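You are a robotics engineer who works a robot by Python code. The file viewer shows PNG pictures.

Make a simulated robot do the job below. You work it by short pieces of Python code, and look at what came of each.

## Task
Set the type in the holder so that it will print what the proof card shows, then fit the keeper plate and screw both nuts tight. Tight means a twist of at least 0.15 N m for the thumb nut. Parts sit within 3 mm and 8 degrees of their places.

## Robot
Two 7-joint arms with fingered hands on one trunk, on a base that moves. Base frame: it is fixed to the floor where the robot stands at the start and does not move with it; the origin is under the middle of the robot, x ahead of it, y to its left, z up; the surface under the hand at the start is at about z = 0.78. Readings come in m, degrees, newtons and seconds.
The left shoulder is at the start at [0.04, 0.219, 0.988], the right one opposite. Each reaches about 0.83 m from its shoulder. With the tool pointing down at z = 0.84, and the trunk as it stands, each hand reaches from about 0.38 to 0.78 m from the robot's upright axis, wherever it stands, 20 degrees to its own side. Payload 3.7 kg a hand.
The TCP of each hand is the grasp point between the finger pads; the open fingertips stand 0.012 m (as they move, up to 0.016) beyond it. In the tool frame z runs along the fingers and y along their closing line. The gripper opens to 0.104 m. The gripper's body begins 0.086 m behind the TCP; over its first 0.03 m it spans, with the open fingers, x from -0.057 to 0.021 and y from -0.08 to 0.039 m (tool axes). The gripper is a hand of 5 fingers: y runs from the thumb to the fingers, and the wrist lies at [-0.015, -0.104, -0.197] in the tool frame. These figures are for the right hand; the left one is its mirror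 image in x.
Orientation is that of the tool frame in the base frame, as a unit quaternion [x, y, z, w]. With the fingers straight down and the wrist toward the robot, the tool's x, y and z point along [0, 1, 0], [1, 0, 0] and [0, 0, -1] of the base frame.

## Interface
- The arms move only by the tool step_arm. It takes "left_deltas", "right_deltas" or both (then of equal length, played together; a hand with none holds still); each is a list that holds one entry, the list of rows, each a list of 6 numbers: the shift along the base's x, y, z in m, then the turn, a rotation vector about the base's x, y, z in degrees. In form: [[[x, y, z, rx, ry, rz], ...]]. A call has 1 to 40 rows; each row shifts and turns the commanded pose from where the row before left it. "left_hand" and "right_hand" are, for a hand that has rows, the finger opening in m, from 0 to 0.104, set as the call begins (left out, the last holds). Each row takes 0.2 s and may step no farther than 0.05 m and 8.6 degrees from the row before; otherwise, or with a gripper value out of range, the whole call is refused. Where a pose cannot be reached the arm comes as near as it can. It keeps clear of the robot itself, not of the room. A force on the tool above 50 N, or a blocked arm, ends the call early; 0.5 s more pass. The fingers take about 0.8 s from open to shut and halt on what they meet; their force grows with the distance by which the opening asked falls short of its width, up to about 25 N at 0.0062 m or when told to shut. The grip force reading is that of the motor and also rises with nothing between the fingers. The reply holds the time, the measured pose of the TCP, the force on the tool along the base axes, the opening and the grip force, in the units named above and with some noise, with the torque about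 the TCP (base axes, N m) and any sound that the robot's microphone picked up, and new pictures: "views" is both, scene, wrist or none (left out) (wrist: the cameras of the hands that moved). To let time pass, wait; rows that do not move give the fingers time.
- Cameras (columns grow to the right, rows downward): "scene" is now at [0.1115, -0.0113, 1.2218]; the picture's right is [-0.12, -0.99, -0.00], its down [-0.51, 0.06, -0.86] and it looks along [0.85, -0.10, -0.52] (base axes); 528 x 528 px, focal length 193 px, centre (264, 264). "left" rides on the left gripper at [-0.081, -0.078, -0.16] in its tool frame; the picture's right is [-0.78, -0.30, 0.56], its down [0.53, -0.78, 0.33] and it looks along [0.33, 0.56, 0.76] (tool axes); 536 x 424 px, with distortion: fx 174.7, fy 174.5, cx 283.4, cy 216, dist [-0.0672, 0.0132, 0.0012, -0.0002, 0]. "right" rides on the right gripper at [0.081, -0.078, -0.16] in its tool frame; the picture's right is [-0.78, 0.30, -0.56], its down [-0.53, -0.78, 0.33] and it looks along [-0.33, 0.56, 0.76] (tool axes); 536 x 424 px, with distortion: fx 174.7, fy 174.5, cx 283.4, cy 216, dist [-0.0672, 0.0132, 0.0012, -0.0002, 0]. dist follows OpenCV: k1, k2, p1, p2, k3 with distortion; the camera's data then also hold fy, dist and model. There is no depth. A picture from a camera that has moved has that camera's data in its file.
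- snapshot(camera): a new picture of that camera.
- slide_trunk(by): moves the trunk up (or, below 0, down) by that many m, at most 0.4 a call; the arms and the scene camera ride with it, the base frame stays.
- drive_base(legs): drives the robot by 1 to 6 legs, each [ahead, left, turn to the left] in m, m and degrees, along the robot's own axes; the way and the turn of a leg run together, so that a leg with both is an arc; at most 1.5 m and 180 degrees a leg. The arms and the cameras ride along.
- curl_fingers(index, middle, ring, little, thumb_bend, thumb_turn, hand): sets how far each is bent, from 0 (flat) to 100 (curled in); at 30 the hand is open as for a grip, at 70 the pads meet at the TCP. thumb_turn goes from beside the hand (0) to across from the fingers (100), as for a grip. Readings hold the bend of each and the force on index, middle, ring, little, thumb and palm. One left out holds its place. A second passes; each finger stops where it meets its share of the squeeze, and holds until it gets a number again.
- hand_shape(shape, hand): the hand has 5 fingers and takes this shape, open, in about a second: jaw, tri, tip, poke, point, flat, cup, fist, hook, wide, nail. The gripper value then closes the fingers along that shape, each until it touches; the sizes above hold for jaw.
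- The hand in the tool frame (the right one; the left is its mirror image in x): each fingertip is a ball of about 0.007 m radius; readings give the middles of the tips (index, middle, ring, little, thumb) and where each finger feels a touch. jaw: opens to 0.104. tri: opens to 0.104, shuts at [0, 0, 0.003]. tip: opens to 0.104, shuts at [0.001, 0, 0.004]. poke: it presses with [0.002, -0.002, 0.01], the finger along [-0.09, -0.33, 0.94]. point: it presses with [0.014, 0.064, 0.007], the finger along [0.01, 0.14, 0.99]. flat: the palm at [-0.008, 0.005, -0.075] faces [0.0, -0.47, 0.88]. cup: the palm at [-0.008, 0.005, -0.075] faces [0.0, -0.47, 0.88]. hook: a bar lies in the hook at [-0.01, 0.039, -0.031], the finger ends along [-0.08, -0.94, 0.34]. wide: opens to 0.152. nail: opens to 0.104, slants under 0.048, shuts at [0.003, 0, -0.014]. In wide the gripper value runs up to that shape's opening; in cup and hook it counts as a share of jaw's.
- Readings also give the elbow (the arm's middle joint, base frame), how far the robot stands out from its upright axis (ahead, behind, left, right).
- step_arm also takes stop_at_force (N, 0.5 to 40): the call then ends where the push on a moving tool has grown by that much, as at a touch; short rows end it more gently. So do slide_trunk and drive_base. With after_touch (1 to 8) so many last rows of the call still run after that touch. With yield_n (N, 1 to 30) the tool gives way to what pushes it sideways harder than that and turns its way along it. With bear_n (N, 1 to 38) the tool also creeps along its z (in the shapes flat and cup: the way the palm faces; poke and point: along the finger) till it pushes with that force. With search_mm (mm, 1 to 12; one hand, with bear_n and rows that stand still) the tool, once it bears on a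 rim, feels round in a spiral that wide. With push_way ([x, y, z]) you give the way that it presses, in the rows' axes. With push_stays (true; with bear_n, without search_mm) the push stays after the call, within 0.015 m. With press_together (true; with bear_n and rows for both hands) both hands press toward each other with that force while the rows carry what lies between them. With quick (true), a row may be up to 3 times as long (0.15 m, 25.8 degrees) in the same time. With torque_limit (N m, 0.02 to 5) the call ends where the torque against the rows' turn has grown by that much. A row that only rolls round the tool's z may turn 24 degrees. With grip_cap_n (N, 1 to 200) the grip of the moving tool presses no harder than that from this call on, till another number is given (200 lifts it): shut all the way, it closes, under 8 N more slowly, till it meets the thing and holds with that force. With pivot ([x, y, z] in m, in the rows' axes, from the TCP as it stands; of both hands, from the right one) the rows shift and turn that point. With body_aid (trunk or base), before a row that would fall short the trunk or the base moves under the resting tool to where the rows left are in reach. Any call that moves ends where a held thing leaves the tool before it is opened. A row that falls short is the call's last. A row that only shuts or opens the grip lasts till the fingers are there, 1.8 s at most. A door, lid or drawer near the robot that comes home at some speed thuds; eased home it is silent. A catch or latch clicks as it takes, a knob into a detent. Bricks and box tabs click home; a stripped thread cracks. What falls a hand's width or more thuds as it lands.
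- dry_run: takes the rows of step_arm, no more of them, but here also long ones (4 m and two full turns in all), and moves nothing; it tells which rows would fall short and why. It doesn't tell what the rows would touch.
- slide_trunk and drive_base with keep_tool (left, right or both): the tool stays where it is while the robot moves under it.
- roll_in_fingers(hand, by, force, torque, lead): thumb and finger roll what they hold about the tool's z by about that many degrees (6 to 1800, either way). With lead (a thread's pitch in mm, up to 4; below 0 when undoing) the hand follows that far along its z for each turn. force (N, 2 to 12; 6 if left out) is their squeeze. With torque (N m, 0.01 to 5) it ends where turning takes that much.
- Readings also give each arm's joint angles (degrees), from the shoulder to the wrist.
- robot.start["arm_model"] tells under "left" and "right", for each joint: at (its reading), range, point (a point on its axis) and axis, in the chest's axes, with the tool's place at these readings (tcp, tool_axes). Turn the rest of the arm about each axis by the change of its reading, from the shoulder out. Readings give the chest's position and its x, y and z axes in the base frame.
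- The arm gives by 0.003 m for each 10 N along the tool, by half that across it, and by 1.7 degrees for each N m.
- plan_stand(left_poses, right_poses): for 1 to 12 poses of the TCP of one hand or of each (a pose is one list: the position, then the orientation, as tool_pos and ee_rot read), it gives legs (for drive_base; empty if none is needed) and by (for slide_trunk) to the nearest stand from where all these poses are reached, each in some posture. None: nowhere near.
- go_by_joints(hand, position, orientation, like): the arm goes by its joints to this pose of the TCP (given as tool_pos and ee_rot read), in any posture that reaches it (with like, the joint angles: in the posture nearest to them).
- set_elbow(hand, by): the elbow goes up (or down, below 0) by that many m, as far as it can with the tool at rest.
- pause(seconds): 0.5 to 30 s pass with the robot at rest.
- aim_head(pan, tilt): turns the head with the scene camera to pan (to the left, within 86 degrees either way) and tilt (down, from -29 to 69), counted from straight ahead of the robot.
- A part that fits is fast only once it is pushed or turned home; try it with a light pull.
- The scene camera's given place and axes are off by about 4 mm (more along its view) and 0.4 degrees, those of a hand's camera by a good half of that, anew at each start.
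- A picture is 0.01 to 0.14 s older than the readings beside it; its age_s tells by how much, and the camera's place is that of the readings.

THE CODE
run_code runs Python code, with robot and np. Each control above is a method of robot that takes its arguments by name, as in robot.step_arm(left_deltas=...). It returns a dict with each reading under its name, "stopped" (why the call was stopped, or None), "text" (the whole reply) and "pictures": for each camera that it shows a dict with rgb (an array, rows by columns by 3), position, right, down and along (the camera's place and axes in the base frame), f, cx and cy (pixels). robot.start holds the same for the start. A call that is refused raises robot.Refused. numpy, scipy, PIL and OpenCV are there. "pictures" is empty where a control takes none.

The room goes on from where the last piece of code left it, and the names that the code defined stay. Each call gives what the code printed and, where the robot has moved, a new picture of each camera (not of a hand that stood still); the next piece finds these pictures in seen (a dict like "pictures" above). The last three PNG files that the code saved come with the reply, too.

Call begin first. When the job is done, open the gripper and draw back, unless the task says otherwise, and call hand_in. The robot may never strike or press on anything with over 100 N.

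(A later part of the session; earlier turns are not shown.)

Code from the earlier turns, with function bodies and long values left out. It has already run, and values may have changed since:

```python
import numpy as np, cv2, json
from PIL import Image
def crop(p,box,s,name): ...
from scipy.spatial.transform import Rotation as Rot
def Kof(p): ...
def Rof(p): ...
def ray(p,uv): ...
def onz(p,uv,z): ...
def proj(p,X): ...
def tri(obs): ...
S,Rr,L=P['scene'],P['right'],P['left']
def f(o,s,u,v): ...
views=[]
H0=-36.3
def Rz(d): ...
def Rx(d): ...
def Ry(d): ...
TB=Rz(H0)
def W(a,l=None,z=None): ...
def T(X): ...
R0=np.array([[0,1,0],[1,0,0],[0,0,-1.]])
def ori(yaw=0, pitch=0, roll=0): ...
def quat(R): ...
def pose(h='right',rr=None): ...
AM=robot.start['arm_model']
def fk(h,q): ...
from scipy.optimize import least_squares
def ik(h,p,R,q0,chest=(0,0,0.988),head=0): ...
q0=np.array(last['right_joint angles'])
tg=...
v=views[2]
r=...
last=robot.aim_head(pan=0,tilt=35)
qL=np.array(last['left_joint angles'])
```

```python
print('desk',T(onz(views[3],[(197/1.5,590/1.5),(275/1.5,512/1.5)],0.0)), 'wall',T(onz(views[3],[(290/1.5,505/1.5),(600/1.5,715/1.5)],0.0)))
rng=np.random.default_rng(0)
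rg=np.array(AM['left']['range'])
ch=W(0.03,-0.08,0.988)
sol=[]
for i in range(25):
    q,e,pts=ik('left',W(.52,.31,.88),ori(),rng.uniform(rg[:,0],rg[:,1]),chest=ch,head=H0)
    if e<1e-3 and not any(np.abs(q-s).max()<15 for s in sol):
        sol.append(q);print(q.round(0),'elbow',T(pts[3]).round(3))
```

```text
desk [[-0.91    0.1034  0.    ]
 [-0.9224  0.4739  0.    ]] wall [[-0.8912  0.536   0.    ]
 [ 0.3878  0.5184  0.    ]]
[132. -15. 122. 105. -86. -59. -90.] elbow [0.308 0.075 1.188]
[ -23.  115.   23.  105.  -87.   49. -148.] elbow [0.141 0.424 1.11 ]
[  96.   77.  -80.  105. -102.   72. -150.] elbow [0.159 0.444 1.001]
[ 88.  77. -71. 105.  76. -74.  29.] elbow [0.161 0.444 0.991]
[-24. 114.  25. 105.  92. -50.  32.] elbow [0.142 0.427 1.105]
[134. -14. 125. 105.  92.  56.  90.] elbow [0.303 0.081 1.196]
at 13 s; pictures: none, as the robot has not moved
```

```python
def ik2(h,p,R,q0,chest,head,q2=45):
    m=AM[h];rg=np.array(m['range']);C=Rz(head)
    pl=C.T@(p-np.array(chest));Rl=C.T@R
    def res(q):
        a,b,_=fk(h,q)
        return np.r_[(a-pl)*300,Rot.from_matrix(b@Rl.T).as_rotvec()*100,0.002*(q[1]-q2)]
    s=least_squares(res,np.clip(q0,rg[:,0]+1,rg[:,1]-1),bounds=(rg[:,0],rg[:,1]))
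    a,b,pts=fk(h,s.x)
    return s.x,np.linalg.norm(a-pl),pts@C.T+np.array(chest)
seed=np.array([50.,50,-30,100,50,-80,20])
for a0,l0,zc,hd in [(0.06,-0.05,1.1,H0),(0.06,-0.05,1.18,H0),(0.08,-0.08,1.15,H0),(0.06,-0.08,1.15,-45)]:
  print('stand',a0,l0,zc,hd)
  for nm,p in tg:
    q,e,pts=ik2('left',p,ori(),seed,W(a0,l0,zc),hd,q2=55)
    print('  ',nm,q.round(0),round(e,4),'elbow',T(pts[3]).round(3))
```

```text
stand 0.06 -0.05 1.1 -36.3
   sockL [ -8.  55.  32. 119.  60. -86.   7.] 0.0 elbow [0.092 0.435 0.926]
   sockR [ 18.  55. -11. 139.  45. -96.  44.] 0.0 elbow [0.176 0.427 0.931]
   sockRup [  35.   55.  -12.  138.   56. -107.   46.] 0.0 elbow [0.222 0.427 0.961]
   typeBL [ 49.  55. -37.  70.  61. -61.   3.] 0.0 elbow [0.254 0.423 0.986]
   typeBLup [ 60.  55. -33.  72.  60. -76.   3.] 0.0 elbow [0.273 0.423 1.019]
   typeFR [ 44.  55. -47. 113.  41. -75.  47.] 0.0 elbow [0.243 0.421 0.969]
   keeper [ 80.  43. -90.  56.  76. -45.  19.] 0.0 elbow [0.34  0.372 1.058]
   nut [ 75.  37. -90.  93.  44. -64.  67.] 0.0 elbow [0.355 0.345 1.033]
stand 0.06 -0.05 1.18 -36.3
   sockL [ 67.  97. -90. 115.  62. -35.  33.] 0.0 elbow [0.081 0.487 1.188]
   sockR [  5.  55. -16. 135.  32. -81.  44.] 0.0 elbow [0.135 0.426 0.997]
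   sockRup [ 16.  55. -11. 139.  43. -94.  44.] 0.0 elbow [0.17  0.427 1.008]
   typeBL [ 50.  55. -53.  63.  68. -45.   3.] 0.0 elbow [0.256 0.42  1.064]
   typeBLup [ 51.  55. -34.  72.  60. -66.   3.] 0.0 elbow [0.257 0.423 1.072]
   typeFR [ 42.  55. -59. 107.  34. -62.  53.] 0.0 elbow [0.237 0.42  1.041]
   keeper [ 72.  38. -90.  47.  78. -36.  15.] 0.0 elbow [0.348 0.35  1.099]
   nut [ 66.  34. -90.  85.  35. -57.  69.] 0.0 elbow [0.349 0.33  1.068]
stand 0.08 -0.08 1.15 -36.3
   sockL [ 72. 104. -90. 115.  74. -36.  19.] 0.0 elbow [0.066 0.453 1.168]
   sockR [ -4.  55.   2. 139.  40. -85.  37.] 0.0 elbow [0.126 0.4   0.968]
   sockRup [ 10.  55.   5. 141.  51. -99.  38.] 0.0 elbow [0.171 0.4   0.976]
   typeBL [ 40.  55. -30.  67.  63. -55.  -4.] 0.0 elbow [0.254 0.394 1.015]
   typeBLup [ 47.  55. -20.  73.  58. -73.  -3.] 0.0 elbow [0.269 0.395 1.035]
   typeFR [ 26.  55. -35. 113.  36. -69.  41.] 0.0 elbow [0.217 0.393 0.985]
   keeper [ 74.  46. -90.  56.  77. -38.  16.] 0.0 elbow [0.345 0.354 1.087]
   nut [ 68.  42. -90.  94.  38. -59.  68.] 0.0 elbow [0.352 0.336 1.058]
stand 0.06 -0.08 1.15 -45
   sockL [ 66. 114. -90. 115.  78. -30.  18.] 0.0 elbow [0.075 0.441 1.196]
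   sockR [ 69.  98. -90. 140.  40. -56.  68.] 0.0 elbow [0.158 0.448 1.159]
   sockRup [ -8.  55.  27. 143.  53. -99.  36.] 0.0 elbow [0.166 0.394 0.975]
   typeBL [ 22.  55.  -2.  69.  56. -61.  -9.] 0.0 elbow [0.258 0.374 0.989]
   typeBLup [ 32.  55.   6.  75.  51. -80.  -8.] 0.0 elbow [0.283 0.372 1.008]
   typeFR [  6.  55. -11. 115.  35. -71.  37.] 0.0 elbow [0.211 0.38  0.969]
   keeper [ 56.  55. -59.  60.  65. -46.  13.] 0.0 elbow [0.337 0.353 1.05 ]
   nut [ 68.  52. -90.  98.  37. -58.  72.] 0.0 elbow [0.36  0.338 1.071]
at 13 s; pictures: none, as the robot has not moved
```

```python
last=robot.slide_trunk(by=0.10)
last=robot.drive_base(legs=[[-0.005,-0.145,0],[0,0,-36.5]])
print(last['text'])
print(T(pose('left')[0]),T(pose('right')[0]),T(last['left_elbow']))
```

```text
t: 18.4
left_tool_pos: [0.4482, -0.2592, 1.1568]
left_ee_rot: [0.893, 0.45, 0.001, -0.001]
left_contact_force: [-0.8, 0.2, -0.4]
left_torque: [-0.02, -0.02, 0.04]
left_gripper_width: 0.1034
left_grasp_force: 0.0
left_shape: jaw
left_bend: [30.0, 30.0, 30.0, 30.0, 30.0, 97.0]
left_finger forces: [0.0, 0.0, 0.0, 0.0, 0.1, 0.0]
left_fingertips: [[-0.0061, 0.0581, 0.0032], [0.0115, 0.0585, 0.004], [0.028, 0.0596, 0.0007], [0.0428, 0.0573, -0.0191], [0.0, -0.0589, 0.002]]
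left_joint angles: [-12.0, 144.7, 42.8, 107.8, 117.9, -63.6, 51.9]
left_elbow: [0.3165, 0.1064, 1.3475]
right_tool_pos: [0.2437, -0.6825, 1.1061]
right_ee_rot: [0.894, 0.449, 0.0, -0.002]
right_contact_force: [0.3, 0.3, -0.1]
right_torque: [0.0, 0.04, 0.02]
right_gripper_width: 0.1034
right_grasp_force: 0.0
right_shape: jaw
right_bend: [30.0, 30.0, 30.0, 30.0, 30.0, 97.0]
right_finger forces: [0.0, 0.0, 0.0, 0.0, 0.1, 0.1]
right_fingertips: [[0.0061, 0.0581, 0.0033], [-0.0112, 0.0601, 0.0036], [-0.0289, 0.0598, 0.0003], [-0.0434, 0.0568, -0.0184], [0.0005, -0.0593, 0.0019]]
right_joint angles: [105.2, 54.2, -69.3, 95.4, -102.2, 93.8, -141.5]
right_elbow: [-0.096, -0.656, 1.1477]
trunk travel left (down, up): [-0.326, 0.146]
robot x, y, heading: [-0.0031, -0.1452, -36.7]
stands out: [0.597, 0.387, 0.468, 0.54]
chest position: [-0.0037, -0.1452, 1.0874]
chest axes: [[0.8028, -0.5962, -0.0012], [0.5962, 0.8028, 0.0003], [0.0008, -0.001, 1.0]]
head pan, tilt: [0.0, 35.1]
[0.5147 0.0564 1.1568] [ 0.6005 -0.4058  1.1061] [0.1921 0.2731 1.3475]
at 18 s; pictures: scene, right, left
```

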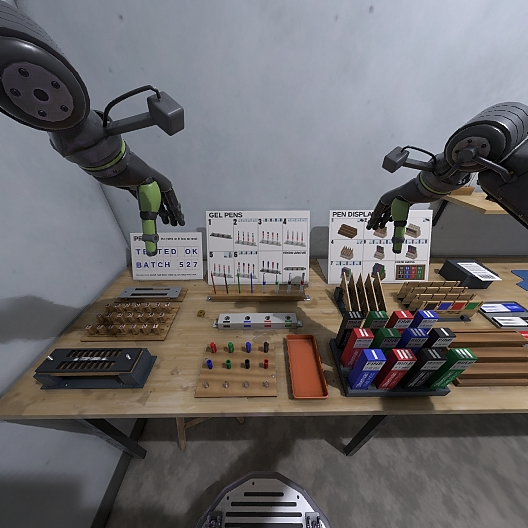

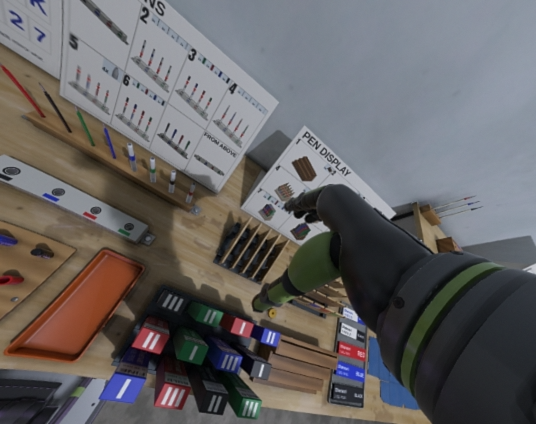

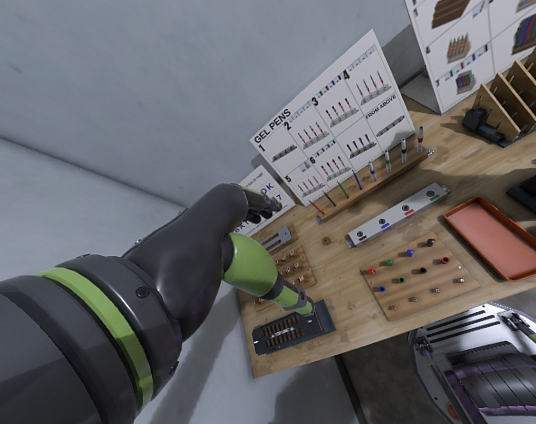

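```python
crop(seen['right'],(200,250,340,390),7,'a.png')
crop(seen['scene'],(330,250,528,410),5,'b.png')
X=onz(seen['right'],[(272,313)],0.795);print(T(X),proj(seen['scene'],X))
print(T(onz(seen['left'],[(326,240)],0.795)))
keep1=dict(seen)
```

```text
[[ 0.5658 -0.6024  0.795 ]] [[416.378  330.3794]]
[[0.6429 0.0969 0.795 ]]
at 18 s; pictures: a.png, b.png
```

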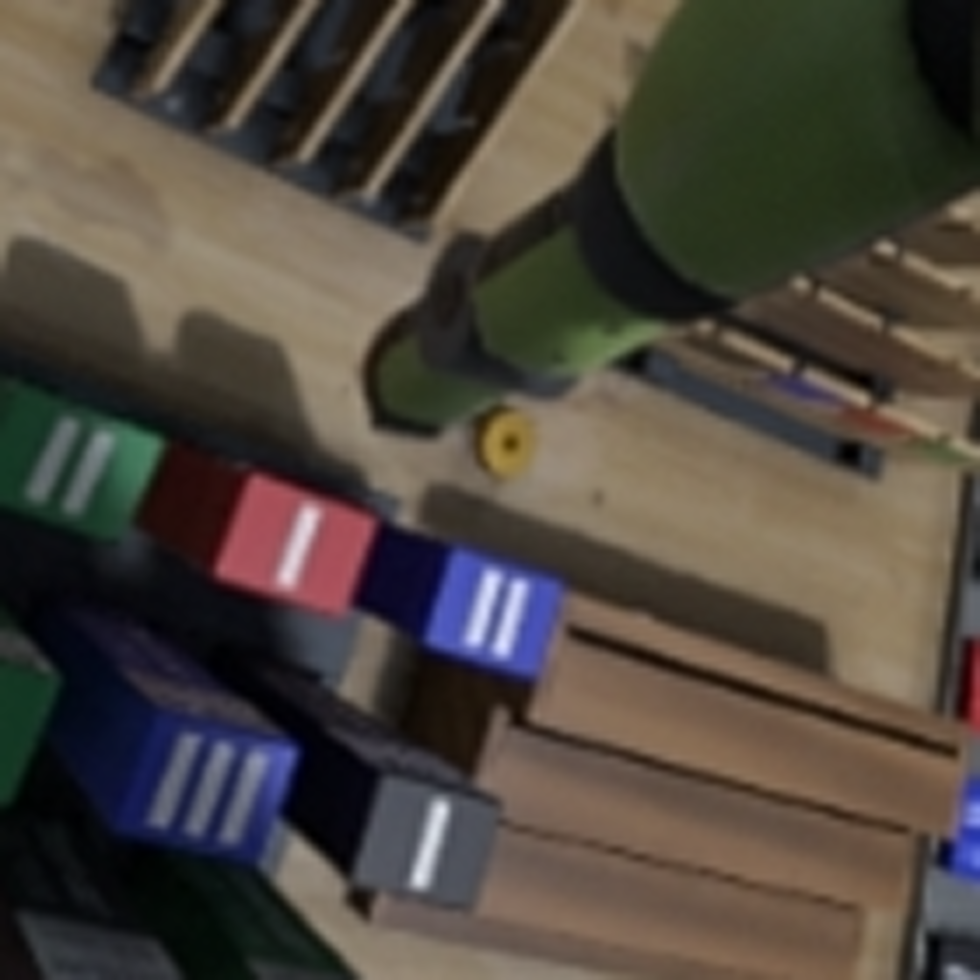

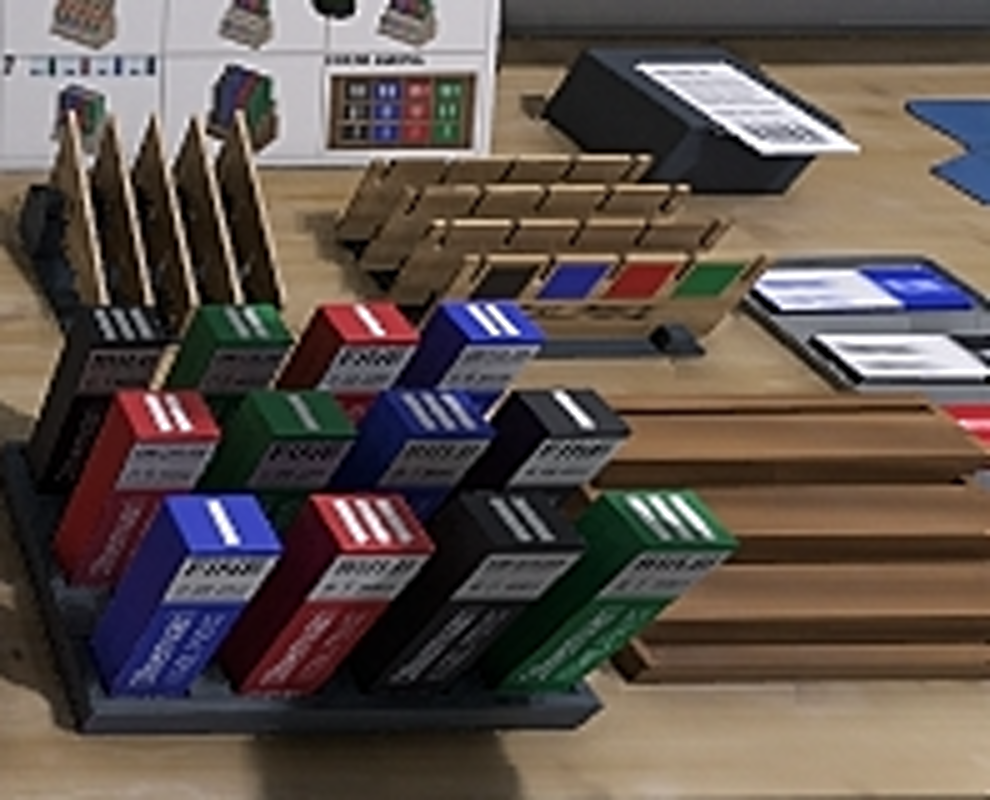

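```python
def chest(rr=None):
    rr=rr or last
    return np.array(rr['chest position']),rr['robot x, y, heading'][2]
ch,hd=chest()
p=W(.53,.10,1.08)
q,e,pts=ik2('left',p,ori(),seed,ch,hd,q2=58);print(q.round(0),e,T(pts[3]))
last=robot.go_by_joints(hand='left',position=p.tolist(),orientation=quat(ori()),like=q.tolist())
def show(h='left',rr=None):
    rr=rr or last
    p,R=pose(h,rr);E=Rot.from_matrix(TB.T@R@R0.T).as_euler('ZXY',degrees=True)
    print(h,'t',rr.get('t'),'pos',T(p).round(4),'yaw/roll/pitch',np.array([E[0],E[1],-E[2]]).round(1),'F',T(rr[h+'_contact_force']).round(1),'w',rr[h+'_gripper_width'],'g',rr[h+'_grasp_force'],'stop',rr['stopped'])
def arm(h='left'):
    print('q',last[h+'_joint angles'],'elbow',T(last[h+'_elbow']).round(3),'chest',last['chest position'])
show();arm()
last=robot.hand_shape(shape='tip',hand='left')
print(last['left_fingertips'],last['left_bend'])
```

```text
[122.  57. -90. 116.  86. -88.  59.] 4.472171689846954e-09 [0.2841 0.3559 1.1873]
left t 24.1 pos [0.5291 0.0997 1.08  ] yaw/roll/pitch [ 0.1  0.2 -0.1] F [-0.8 -0.4  0.4] w 0.1038 g 0.0 stop None
q [119.0, 57.4, -86.1, 116.4, 84.7, -89.8, 59.1] elbow [0.289 0.357 1.182] chest [-0.0035, -0.1466, 1.0893]
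[[-0.0002, 0.0577, 0.0031], [0.0095, -0.0028, -0.0463], [0.0249, -0.0061, -0.0524], [0.037, -0.0088, -0.0575], [0.0, -0.0589, 0.002]] [31.0, 92.0, 93.0, 93.0, 33.0, 97.0]
at 25 s; pictures: scene, left
```

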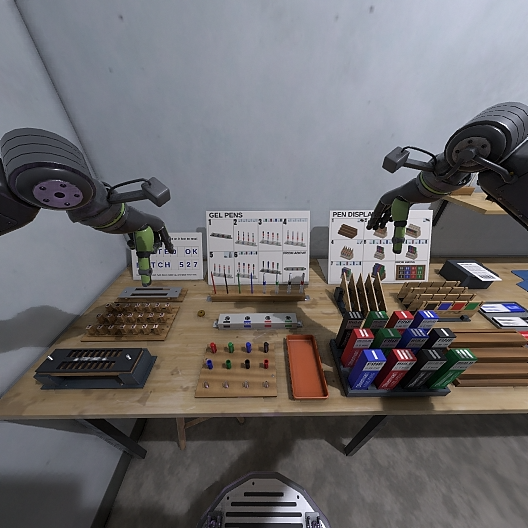

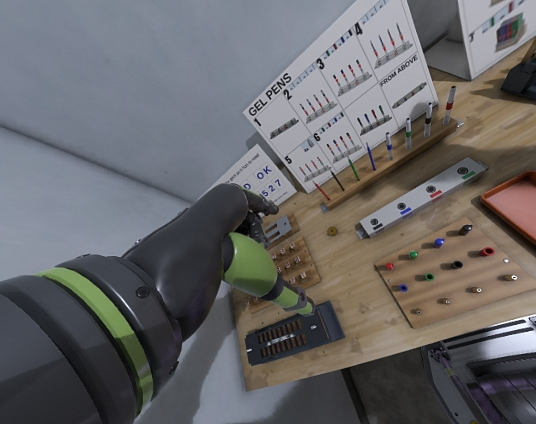

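```python
from scipy.spatial.transform import Slerp
cmd={h:pose(h) for h in('left','right')}
def sync(h=None):
    for k in ([h] if h else ['left','right']): cmd[k]=pose(k)
def rows_to(h,p,R,step=0.03,rstep=6,n=None,frm=None):
    p0,Rq=frm or cmd[h]
    dp=p-p0;rv=Rot.from_matrix(R@Rq.T).as_rotvec(degrees=True)
    n=n or max(1,int(np.ceil(max(np.linalg.norm(dp)/step,np.linalg.norm(rv)/rstep))))
    return [np.r_[dp/n,rv/n].tolist()]*n
LOG=[]
def go(pt,R=None,h='left',step=0.03,rstep=6,hand=None,hold=0,views='none',via=(),quiet=False,**kw):
    global last
    R=cmd[h][1] if R is None else R
    rows=[];frm=cmd[h]
    for v in list(via)+[pt]:
        rows+=rows_to(h,W(v),R,step,rstep,frm=frm);frm=(W(v),R)
    rows+=[[0]*6]*hold
    a={h+'_deltas':[rows],'views':views}
    if hand is not None:a[h+'_hand']=hand
    last=robot.step_arm(**a,**kw)
    LOG.append(last['text'])
    if last['stopped'] or any(k in kw for k in('bear_n','yield_n','search_mm')): sync(h)
    else: cmd[h]=(W(pt),R)
    if not quiet: show(h)
    return last
def snap(c='left'):
    rr=robot.snapshot(camera=c); p=rr['pictures'][c]; return p
def ortho(p,a0,a1,l0,l1,z,res=0.0002):
    # top view: up = ahead, right = table right
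    aa=np.arange(a1,a0,-res);ll=np.arange(l1,l0,-res)
    A,Lq=np.meshgrid(aa,ll,indexing='ij')
    uv=proj(p,W(np.stack([A.ravel(),Lq.ravel(),np.full(A.size,z)],1))).astype(np.float32)
    return cv2.remap(np.ascontiguousarray(p['rgb']),uv[:,0].reshape(A.shape),uv[:,1].reshape(A.shape),cv2.INTER_CUBIC)
def save(im,n,gain=1.0): Image.fromarray(np.clip(im*gain,0,255).astype(np.uint8)).save(n)
rows=rows_to('left',W(.62,.36,.93),ori())
print(robot.dry_run(left_deltas=[rows])['text'])
go([.62,.36,.93],ori(),via=[[.58,.30,1.0]],hand=0.02);arm()
go([.64,.37,.90],ori(),hold=2);arm()
v1=snap();print(v1.keys())
save(ortho(v1,.52,.78,.17,.46,.824,0.00028),'a.png',1.3)
crop(v1,(0,0,536,424),2,'b.png')
```

```text
every row is in reach
left fingertips at the last pose, as now bent (base frame): [[0.76, -0.111, 0.928], [0.717, -0.068, 0.976], [0.723, -0.053, 0.982], [0.729, -0.042, 0.987], [0.667, -0.042, 0.928]]
left t 28.5 pos [0.6204 0.3609 0.9297] yaw/roll/pitch [-0.5 -0.1 -0.1] F [-0.  -0.5  0.7] w 0.0185 g 0.1 stop None
q [98.5, 75.3, -93.5, 83.9, 85.7, -58.2, 10.0] elbow [0.225 0.401 1.106] chest [-0.0033, -0.1449, 1.0883]
left t 29.5 pos [0.6406 0.3688 0.8985] yaw/roll/pitch [-0.5 -0.3 -0. ] F [0.6 0.9 0.5] w 0.0185 g 0.1 stop None
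q [94.2, 72.0, -94.1, 77.5, 87.4, -53.2, 6.6] elbow [0.243 0.396 1.093] chest [-0.0034, -0.1448, 1.0883]
dict_keys(['position', 'right', 'down', 'along', 'f', 'cx', 'cy', 'fy', 'dist', 'model', 'age_s', 'rgb'])
at 30 s; pictures: scene, left, a.png, b.png
```

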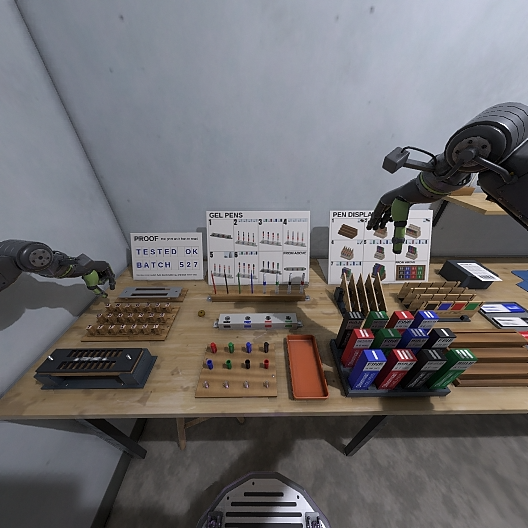

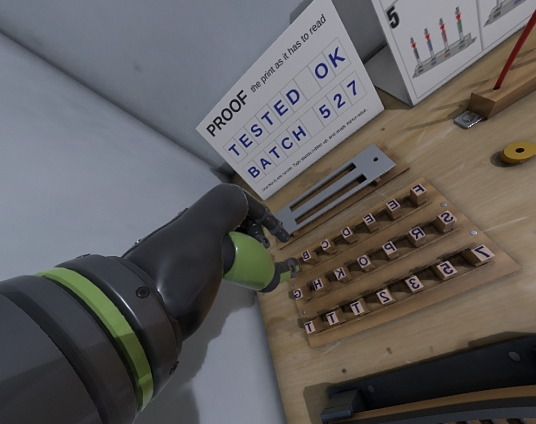

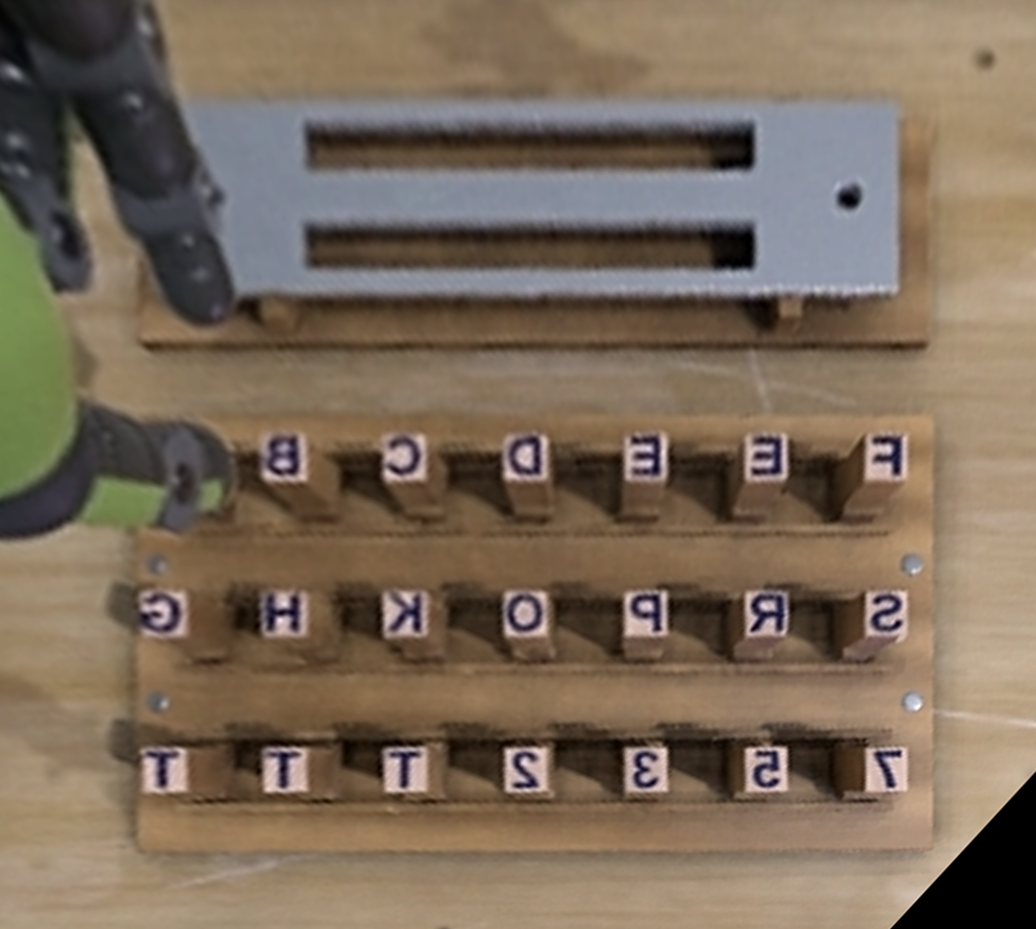

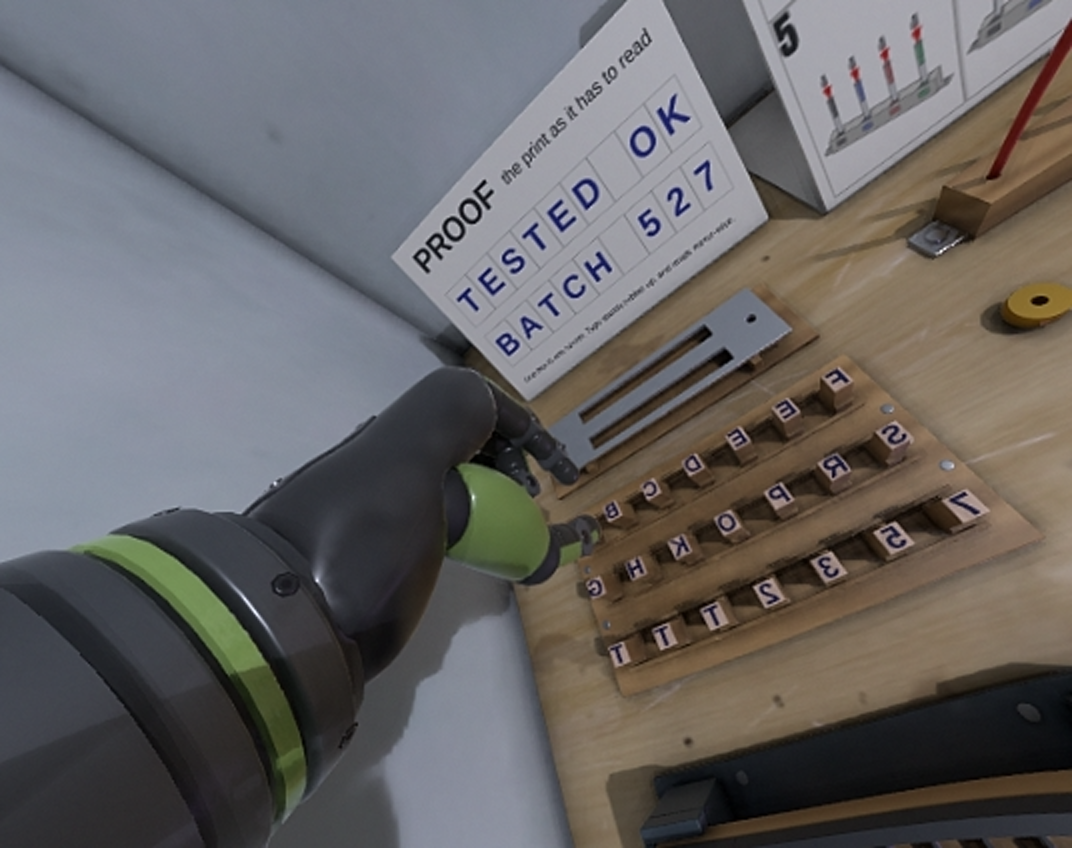

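```python
VS=[v1]
ss=[snap() for i in range(4)]
for s in ss: print(T(s['position']),T(s['along']))
print(robot.snapshot(camera='left')['text'])
go([.60,.36,.93],ori(),hold=2);VS.append(snap())
go([.52,.38,.92],ori(),hold=2);VS.append(snap());arm()
save(ortho(VS[-1],.38,.52,.17,.46,.85,0.00025),'a.png',1.6)
go([.46,.34,.91],ori(),hold=2);VS.append(snap());arm()
save(ortho(VS[-1],.38,.52,.17,.46,.85,0.00025),'b.png',1.6)
```

```text
[0.5618 0.2901 1.0591] [ 0.56    0.3268 -0.7613]
[0.5618 0.2901 1.0591] [ 0.56    0.3268 -0.7613]
[0.5618 0.2901 1.0591] [ 0.56    0.3268 -0.7613]
[0.5618 0.2901 1.0591] [ 0.56    0.3268 -0.7613]
taken
left t 30.8 pos [0.5992 0.3604 0.9296] yaw/roll/pitch [-0.4 -0.2  0.1] F [0.3 0.2 0.6] w 0.0185 g 0.0 stop None
left t 32.0 pos [0.5204 0.3793 0.9203] yaw/roll/pitch [-0.4 -0.2  0.1] F [-0.5 -0.2 -0.5] w 0.0185 g 0.0 stop None
q [95.8, 93.8, -90.0, 101.6, 85.5, -58.9, 9.0] elbow [0.123 0.416 1.088] chest [-0.0035, -0.1445, 1.0883]
left t 33.1 pos [0.4591 0.3396 0.9096] yaw/roll/pitch [-0.4 -0.2  0.1] F [-0.6 -0.4  0.3] w 0.0185 g 0.1 stop None
q [96.6, 103.8, -90.9, 118.8, 81.0, -59.8, 17.2] elbow [0.067 0.413 1.08 ] chest [-0.0031, -0.1435, 1.0836]
at 33 s; pictures: scene, left, a.png, b.png
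```

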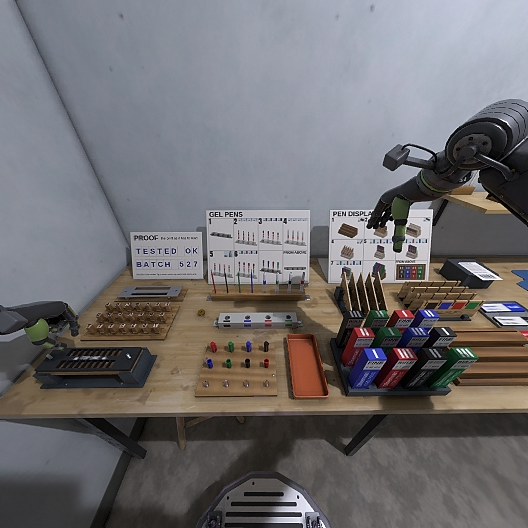

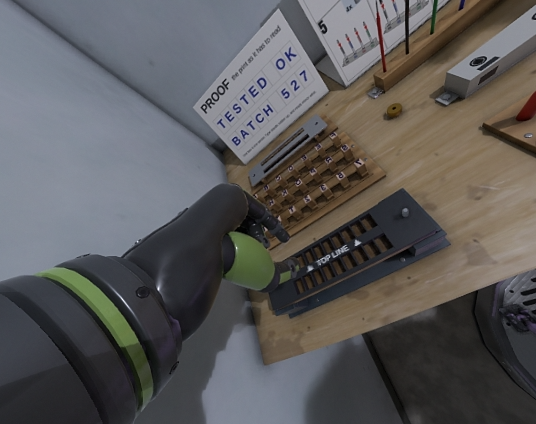

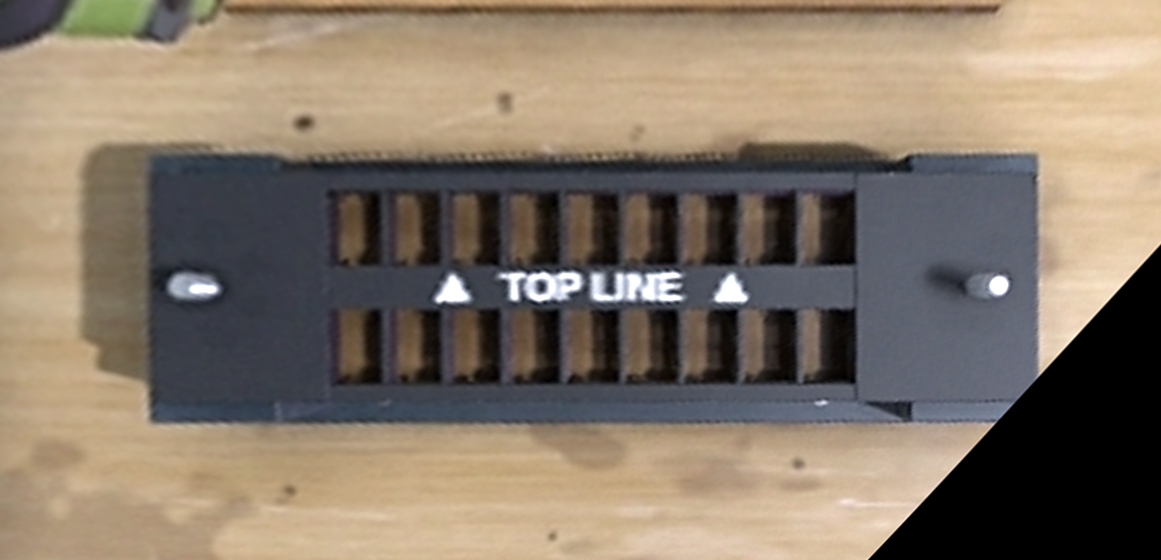

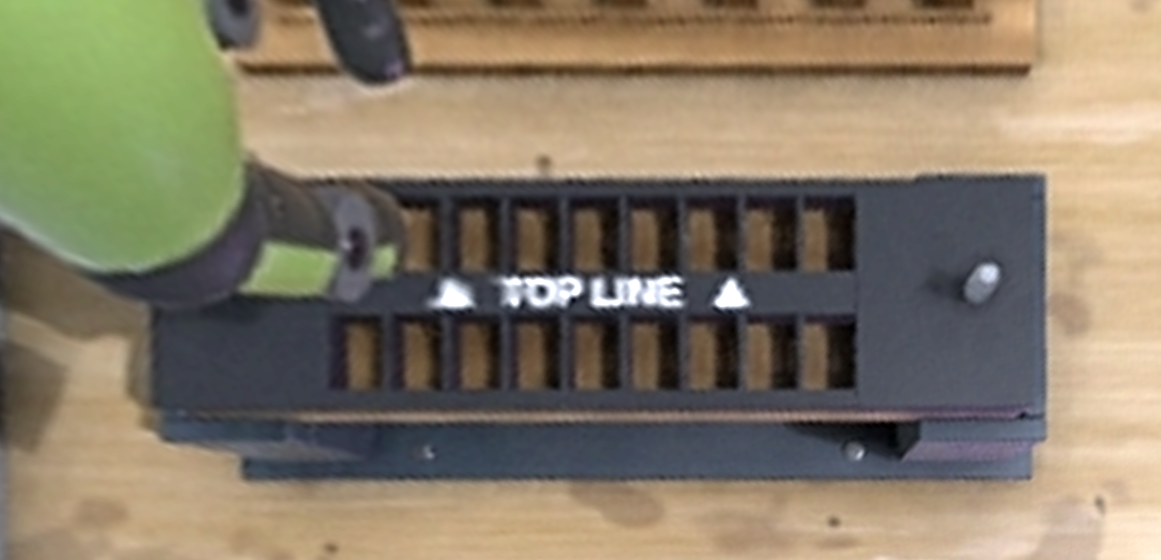

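```python
VS=[(v,None) for v in VS]
def rec():
    v=snap();VS.append((v,pose('left')));return v
for pt,o in [([.56,.30,.93],(35,0,0)),([.56,.33,.93],(60,0,0)),([.60,.30,.93],(0,0,0)),([.58,.22,.93],(-35,0,0)),([.64,.33,.92],(0,0,-20)),([.56,.33,.92],(0,0,20)),([.68,.33,.90],(0,28,0)),([.56,.36,.91],(0,28,0))]:
    R=ori(*o)
    d=robot.dry_run(left_deltas=[rows_to('left',W(pt),R)])['text']
    if not d.startswith('every row'): print('skip',pt,o,d);continue
    go(pt,R,hold=3);v=rec()
    p,Rt=pose('left')
    print('   cam in tool',Rt.T@(v['position']-p),Rt.T@v['along'],'elbow',T(last['left_elbow']).round(3))
crop(VS[-1][0],(0,0,536,424),2,'a.png');crop(VS[-2][0],(0,0,536,424),2,'b.png')
```

```text
left t 35.2 pos [0.5593 0.2997 0.9304] yaw/roll/pitch [34.8 -0.2  0.2] F [ 0.  -0.4  0.3] w 0.0185 g 0.0 stop None
   cam in tool [-0.0802 -0.0766 -0.159 ] [0.3323 0.5547 0.7628] elbow [0.215 0.403 1.102]
left t 36.8 pos [0.5619 0.3302 0.93  ] yaw/roll/pitch [59.9 -0.2 -0. ] F [ 0.2  0.3 -0.3] w 0.0185 g 0.1 stop None
   cam in tool [-0.0801 -0.0785 -0.159 ] [0.3332 0.5556 0.7618] elbow [0.244 0.395 1.102]
left t 39.7 pos [0.5995 0.3006 0.9303] yaw/roll/pitch [-0.5 -0.2  0.3] F [ 0.4 -0.6  0.2] w 0.0185 g 0.0 stop None
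   cam in tool [-0.0815 -0.0773 -0.1594] [0.3346 0.5567 0.7604] elbow [0.211 0.403 1.096]
left t 41.5 pos [0.5808 0.2205 0.9313] yaw/roll/pitch [-35.3  -0.2   0.3] F [-0.2 -1.1  0.4] w 0.0185 g 0.0 stop None
   cam in tool [-0.0814 -0.0779 -0.1594] [0.3323 0.5554 0.7623] elbow [0.228 0.402 1.097]
left t 43.6 pos [0.6398 0.3293 0.9193] yaw/roll/pitch [ -0.4 -20.2   0.3] F [-0.1  0.1 -0.2] w 0.0185 g 0.0 stop None
   cam in tool [-0.0821 -0.0765 -0.1605] [0.3358 0.5566 0.7599] elbow [0.242 0.394 1.085]
left t 45.7 pos [0.5605 0.3305 0.9214] yaw/roll/pitch [-0.3 19.6 -0.2] F [ 0.6 -0.1 -1. ] w 0.0185 g 0.0 stop None
   cam in tool [-0.0825 -0.0771 -0.1587] [0.3349 0.5558 0.7608] elbow [0.195 0.41  1.093]
left t 47.8 pos [0.6808 0.329  0.9014] yaw/roll/pitch [-0.3  0.  28. ] F [-0.1  0.6  0.3] w 0.0185 g 0.2 stop None
   cam in tool [-0.0801 -0.0782 -0.1601] [0.3351 0.5556 0.7609] elbow [0.213 0.406 1.075]
left t 49.4 pos [0.5593 0.3601 0.9107] yaw/roll/pitch [-0.3  0.  28. ] F [-0.1 -0.7 -0.4] w 0.0185 g 0.1 stop None
   cam in tool [-0.0818 -0.0785 -0.1587] [0.3354 0.5567 0.76  ] elbow [0.093 0.415 1.104]
at 49 s; pictures: scene, left, a.png, b.png
```

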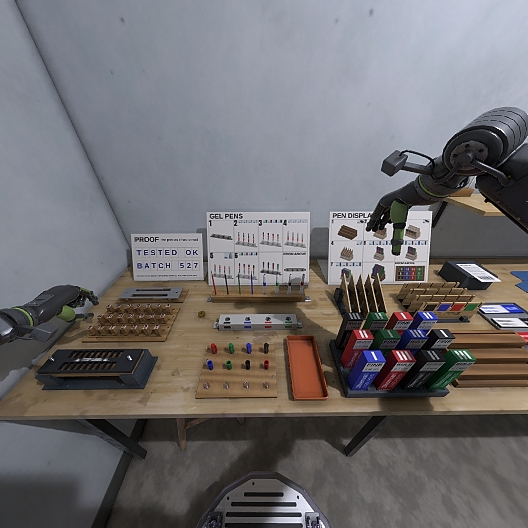

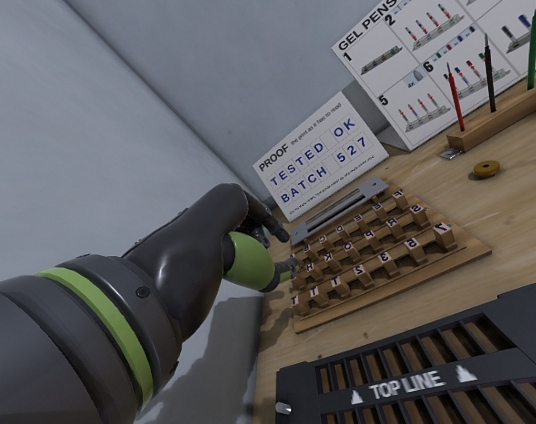

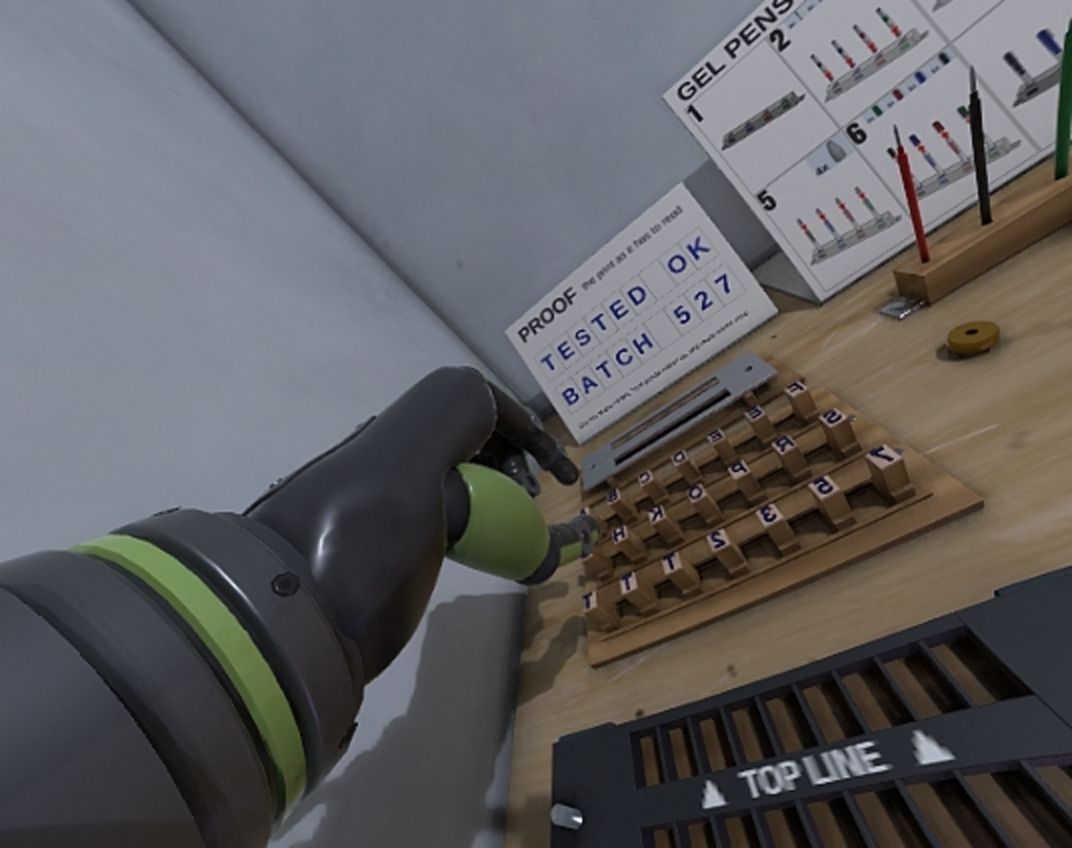

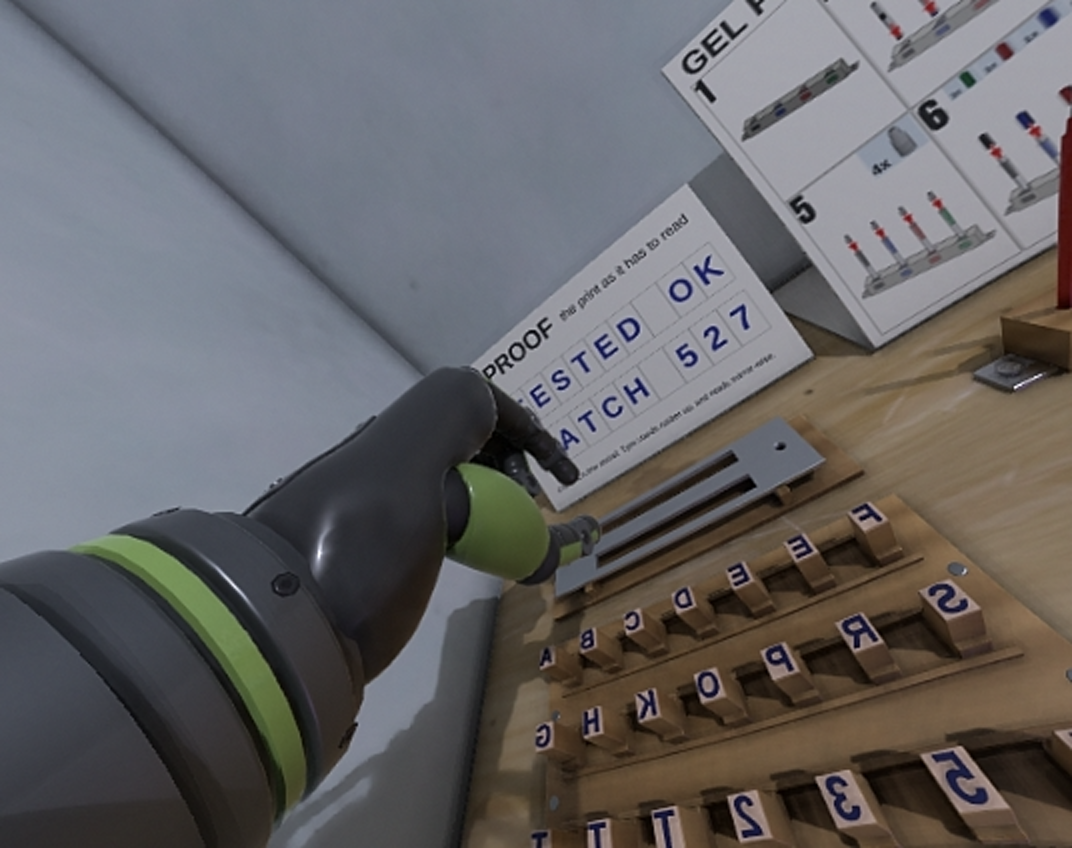

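```python
CT=np.array([-0.081,-0.078,-0.16])
_r=np.array([-0.7778,-0.2965,0.5543]);
# nominal camera axes in the tool frame, averaged from readings
Ms=[pz[1].T@Rof(v) for v,pz in VS if pz is not None]
RC=Rot.from_matrix(Ms).mean().as_matrix();print(RC, np.mean([pz[1].T@(v['position']-pz[0]) for v,pz in VS if pz is not None],0))
def corr(v,x):
    q=dict(v);R=Rof(v)
    q['position']=np.array(v['position'])+R@x[:3];R2=R@Rot.from_rotvec(x[3:6]).as_matrix()
    q['right'],q['down'],q['along']=R2.T
    return q
def patch(v,c,ha,hl,res=0.0002):
    na=int(round(ha/res));nl=int(round(hl/res))
    A,Lq=np.meshgrid(c[0]-np.arange(-na,na+1)*res,c[1]-np.arange(-nl,nl+1)*res,indexing='ij')
    uv=proj(v,W(np.stack([A.ravel(),Lq.ravel(),np.full(A.size,c[2])],1))).astype(np.float32)
    ok=(uv[:,0].min()>1 and uv[:,0].max()<534 and uv[:,1].min()>1 and uv[:,1].max()<422)
    return cv2.remap(np.ascontiguousarray(v['rgb']).astype(np.float32),uv[:,0].reshape(A.shape),uv[:,1].reshape(A.shape),cv2.INTER_CUBIC),ok
def gray(im): return im@np.array([.4,.45,.15],np.float32)
def match(v,tp,c,sr=0.004,res=0.0002):
    ha=(tp.shape[0]//2)*res;hl=(tp.shape[1]//2)*res
    im,ok=patch(v,c,ha+sr,hl+sr,res)
    m=cv2.matchTemplate(gray(im),gray(tp),cv2.TM_CCOEFF_NORMED)
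    i,j=np.unravel_index(m.argmax(),m.shape);n=m.shape[0]//2
    if i in(0,m.shape[0]-1) or j in(0,m.shape[1]-1) or not ok: return None,0
    di=0.5*(m[i-1,j]-m[i+1,j])/(m[i-1,j]-2*m[i,j]+m[i+1,j]);dj=0.5*(m[i,j-1]-m[i,j+1])/(m[i,j-1]-2*m[i,j]+m[i,j+1])
    return np.array([c[0]-(i+di-n)*res,c[1]-(j+dj-n)*res,c[2]]),float(m[i,j])
names=[list('ABCDEEF'),list('GHKOPRS'),list('TTT2357')]
FE={}
for i,ap in enumerate([457,614,771]):
    for j,lp in enumerate([163,284,405,526,646,766,886]):
        FE[(i,j)]=np.array([.78-ap*.00028,.46-lp*.00028,.824])
ref={k:0 for k in FE};hs={k:(.0064,.0064) for k in FE}
for k in [(0,0),(0,1),(1,0)]: ref[k]=1
for nm,lp,hl in [('triL',453,.006),('TOP',540,.011),('LINE',637,.012),('triR',731,.006)]:
    FE[nm]=np.array([.52-288*.00025,.46-lp*.00025,.85]);ref[nm]=2;hs[nm]=(.0045,hl)
TP={k:patch(VS[ref[k]][0],FE[k],*hs[k])[0] for k in FE}
def collect(Xs,cams,sr=0.005,th=0.8):
    ob=[]
    for vi,v in enumerate(cams):
        for k in Xs:
            c,s=match(v,TP[k],Xs[k],sr)
            if s>th: ob.append((vi,k,proj(v,W(c))[0],s))
    return ob
def bundle(ob,Xs,perview=None):
    ks=list(Xs);n=len(ks);nv=len(VS)
    def cams(x):
        cs=[corr(v,x[:6]) for v,_ in VS]
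        if perview: cs=[corr(c,x[6+3*n+6*i:12+3*n+6*i]) for i,c in enumerate(cs)]
        return cs
    byv={}
    for vi,k,uv,s in ob: byv.setdefault(vi,[]).append((ks.index(k),uv))
    byv={vi:(np.array([a for a,b in o]),np.array([b for a,b in o])) for vi,o in byv.items()}
    def res(x):
        cs=cams(x);X=W(x[6:6+3*n].reshape(-1,3));out=[]
        for vi,(ii,uv) in byv.items(): out.append(((proj(cs[vi],X[ii])-uv)/0.15).ravel())
        out.append(x[:3]/.003);out.append(x[3:6]/.005)
        if perview: out.append((x[6+3*n:].reshape(-1,6)/np.repeat(perview,3)).ravel())
        return np.concatenate(out)
    x0=np.r_[np.zeros(6),np.concatenate([Xs[k] for k in ks]),np.zeros(6*nv if perview else 0)]
    s=least_squares(res,x0,loss='soft_l1',x_scale=0.001)
    cs=cams(s.x);X=s.x[6:6+3*n].reshape(-1,3)
    for vi,(ii,uv) in byv.items():
        e=proj(cs[vi],W(X[ii]))-uv;print(vi,len(ii),'mean',e.mean(0).round(2),'rms',np.sqrt((e**2).mean()).round(2))
    return s.x[:6],{k:X[i] for i,k in enumerate(ks)},cs,s.x[6+3*n:].reshape(-1,6)
ob=collect(FE,[v for v,_ in VS]);print(len(ob))
HE,XS,cs,_=bundle(ob,FE);print(HE[:3]*1000,np.degrees(HE[3:]))
ob=collect(XS,cs,0.003);print(len(ob))
HE,XS,cs,_=bundle(ob,XS);print(HE[:3]*1000,np.degrees(HE[3:]))
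for k in XS: print(k,XS[k])
```

```text
[[-0.7766  0.534   0.3342]
 [-0.2951 -0.7771  0.5559]
 [ 0.5566  0.3331  0.7611]] [-0.0812 -0.0776 -0.1593]
220
0 19 mean [ 0.03 -0.  ] rms 0.1
1 25 mean [-0.04 -0.66] rms 0.54
2 22 mean [0.06 0.26] rms 0.2
3 5 mean [ 0.23 -0.43] rms 0.35
4 21 mean [ 0.42 -0.26] rms 0.39
5 22 mean [-0.1   0.01] rms 0.12
6 20 mean [-0.14  0.23] rms 0.24
7 17 mean [ 0.03 -0.06] rms 0.12
8 17 mean [-0.35  1.04] rms 0.79
9 21 mean [-0.35  0.18] rms 0.31
10 14 mean [ 0.1  -0.05] rms 0.16
11 17 mean [ 0.5  -0.27] rms 0.46
[2.3721 0.2474 1.8857] [-0.1365 -0.139  -0.1107]
220
0 19 mean [ 0.03 -0.01] rms 0.09
1 25 mean [-0.04 -0.65] rms 0.54
2 21 mean [0.06 0.27] rms 0.21
3 5 mean [ 0.23 -0.42] rms 0.35
4 21 mean [ 0.43 -0.25] rms 0.39
5 23 mean [-0.11  0.01] rms 0.13
6 20 mean [-0.14  0.24] rms 0.24
7 17 mean [ 0.03 -0.06] rms 0.12
8 17 mean [-0.36  1.04] rms 0.8
9 21 mean [-0.33  0.18] rms 0.3
10 14 mean [ 0.1  -0.06] rms 0.16
11 17 mean [ 0.5  -0.27] rms 0.47
[2.3804 0.3291 1.8812] [-0.1235 -0.1409 -0.1215]
(0, 0) [0.6524 0.4141 0.8203]
(0, 1) [0.6528 0.3806 0.8199]
(0, 2) [0.6524 0.3465 0.8198]
(0, 3) [0.6526 0.3125 0.8197]
(0, 4) [0.6526 0.2786 0.8199]
(0, 5) [0.653  0.2447 0.8194]
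(0, 6) [0.6531 0.211  0.8196]
(1, 0) [0.6174 0.4288 0.7923]
(1, 1) [0.6081 0.3807 0.8194]
(1, 2) [0.6083 0.3466 0.8193]
(1, 3) [0.6084 0.3121 0.8196]
(1, 4) [0.6087 0.2784 0.8191]
(1, 5) [0.6089 0.2445 0.819 ]
(1, 6) [0.609  0.2106 0.8192]
(2, 0) [0.5639 0.4147 0.8192]
(2, 1) [0.564  0.3809 0.8185]
(2, 2) [0.564  0.3465 0.8189]
(2, 3) [0.5642 0.3122 0.819 ]
(2, 4) [0.5644 0.2782 0.8188]
(2, 5) [0.5646 0.2442 0.8186]
(2, 6) [0.5647 0.2104 0.8185]
triL [0.4477 0.3467 0.8444]
TOP [0.4479 0.3249 0.8444]
LINE [0.448  0.3002 0.8445]
triR [0.4481 0.2764 0.8445]
at 49 s; pictures: none, as the robot has not moved
```

```python
del FE[(1,0)],XS[(1,0)]
go([.56,.33,.92],ori(),hold=3)
def locate(v,keys=None,rot=False,sr=0.003,th=0.8,X=None):
    X=X or XS
    c=corr(v,HE);ob=[]
    for k in keys or X:
        m,s=match(c,TP[k],X[k],sr)
        if s>th: ob.append((W(X[k]),proj(c,W(m))[0]))
    if len(ob)<3: return None,None,len(ob)
    P3=np.array([o[0] for o in ob]);uv=np.array([o[1] for o in ob])
    def mk(x):
        q=dict(c);q['position']=c['position']+W(x[:3]);R2=Rot.from_rotvec(W(x[3:])).as_matrix()@Rof(c);q['right'],q['down'],q['along']=R2.T;return q
    s=least_squares(lambda x:np.r_[((proj(mk(x),P3)-uv)/0.12).ravel(),x[:3]/0.001,x[3:]/(0.003 if rot else 1e-5)],np.zeros(6),x_scale=0.001,loss='soft_l1')
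    return mk(s.x),s.x,len(ob)
for i in range(7):
    rr=robot.pause(seconds=0.5);v=snap()
    c,x,n=locate(v,rot=True)
    print('read',T(rr['left_tool_pos']),'cam',T(v['position']),T(v['along']),'vis',T(c['position']),T(c['along']),n)
```

```text
left t 51.1 pos [0.5606 0.33   0.9201] yaw/roll/pitch [-0.1 -0.2  0.2] F [ 0.1 -0.3 -0.2] w 0.0185 g 0.0 stop None
read [0.5609 0.3299 0.92  ] cam [0.4818 0.2508 1.0788] [ 0.5595  0.3307 -0.76  ] vis [0.4813 0.2489 1.0766] [ 0.5588  0.3307 -0.7605] 18
read [0.5609 0.3299 0.9199] cam [0.4818 0.251  1.0787] [ 0.5594  0.3309 -0.76  ] vis [0.4813 0.249  1.0766] [ 0.5589  0.3304 -0.7606] 19
read [0.561  0.3301 0.9199] cam [0.4818 0.251  1.0787] [ 0.5594  0.3309 -0.76  ] vis [0.4813 0.249  1.0766] [ 0.5588  0.3306 -0.7605] 19
read [0.561  0.33   0.9199] cam [0.4818 0.251  1.0787] [ 0.5594  0.3309 -0.76  ] vis [0.4813 0.249  1.0766] [ 0.5588  0.3306 -0.7605] 19
read [0.5609 0.3299 0.9199] cam [0.4818 0.251  1.0787] [ 0.5594  0.3309 -0.76  ] vis [0.4813 0.249  1.0766] [ 0.5589  0.3306 -0.7605] 19
read [0.561  0.33   0.9199] cam [0.4818 0.251  1.0787] [ 0.5594  0.3308 -0.76  ] vis [0.4813 0.249  1.0766] [ 0.5589  0.3304 -0.7606] 19
read [0.5609 0.3299 0.9199] cam [0.4818 0.251  1.0787] [ 0.5594  0.3309 -0.76  ] vis [0.4813 0.249  1.0766] [ 0.5587  0.3305 -0.7607] 18
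at 55 s; pictures: scene, left
```

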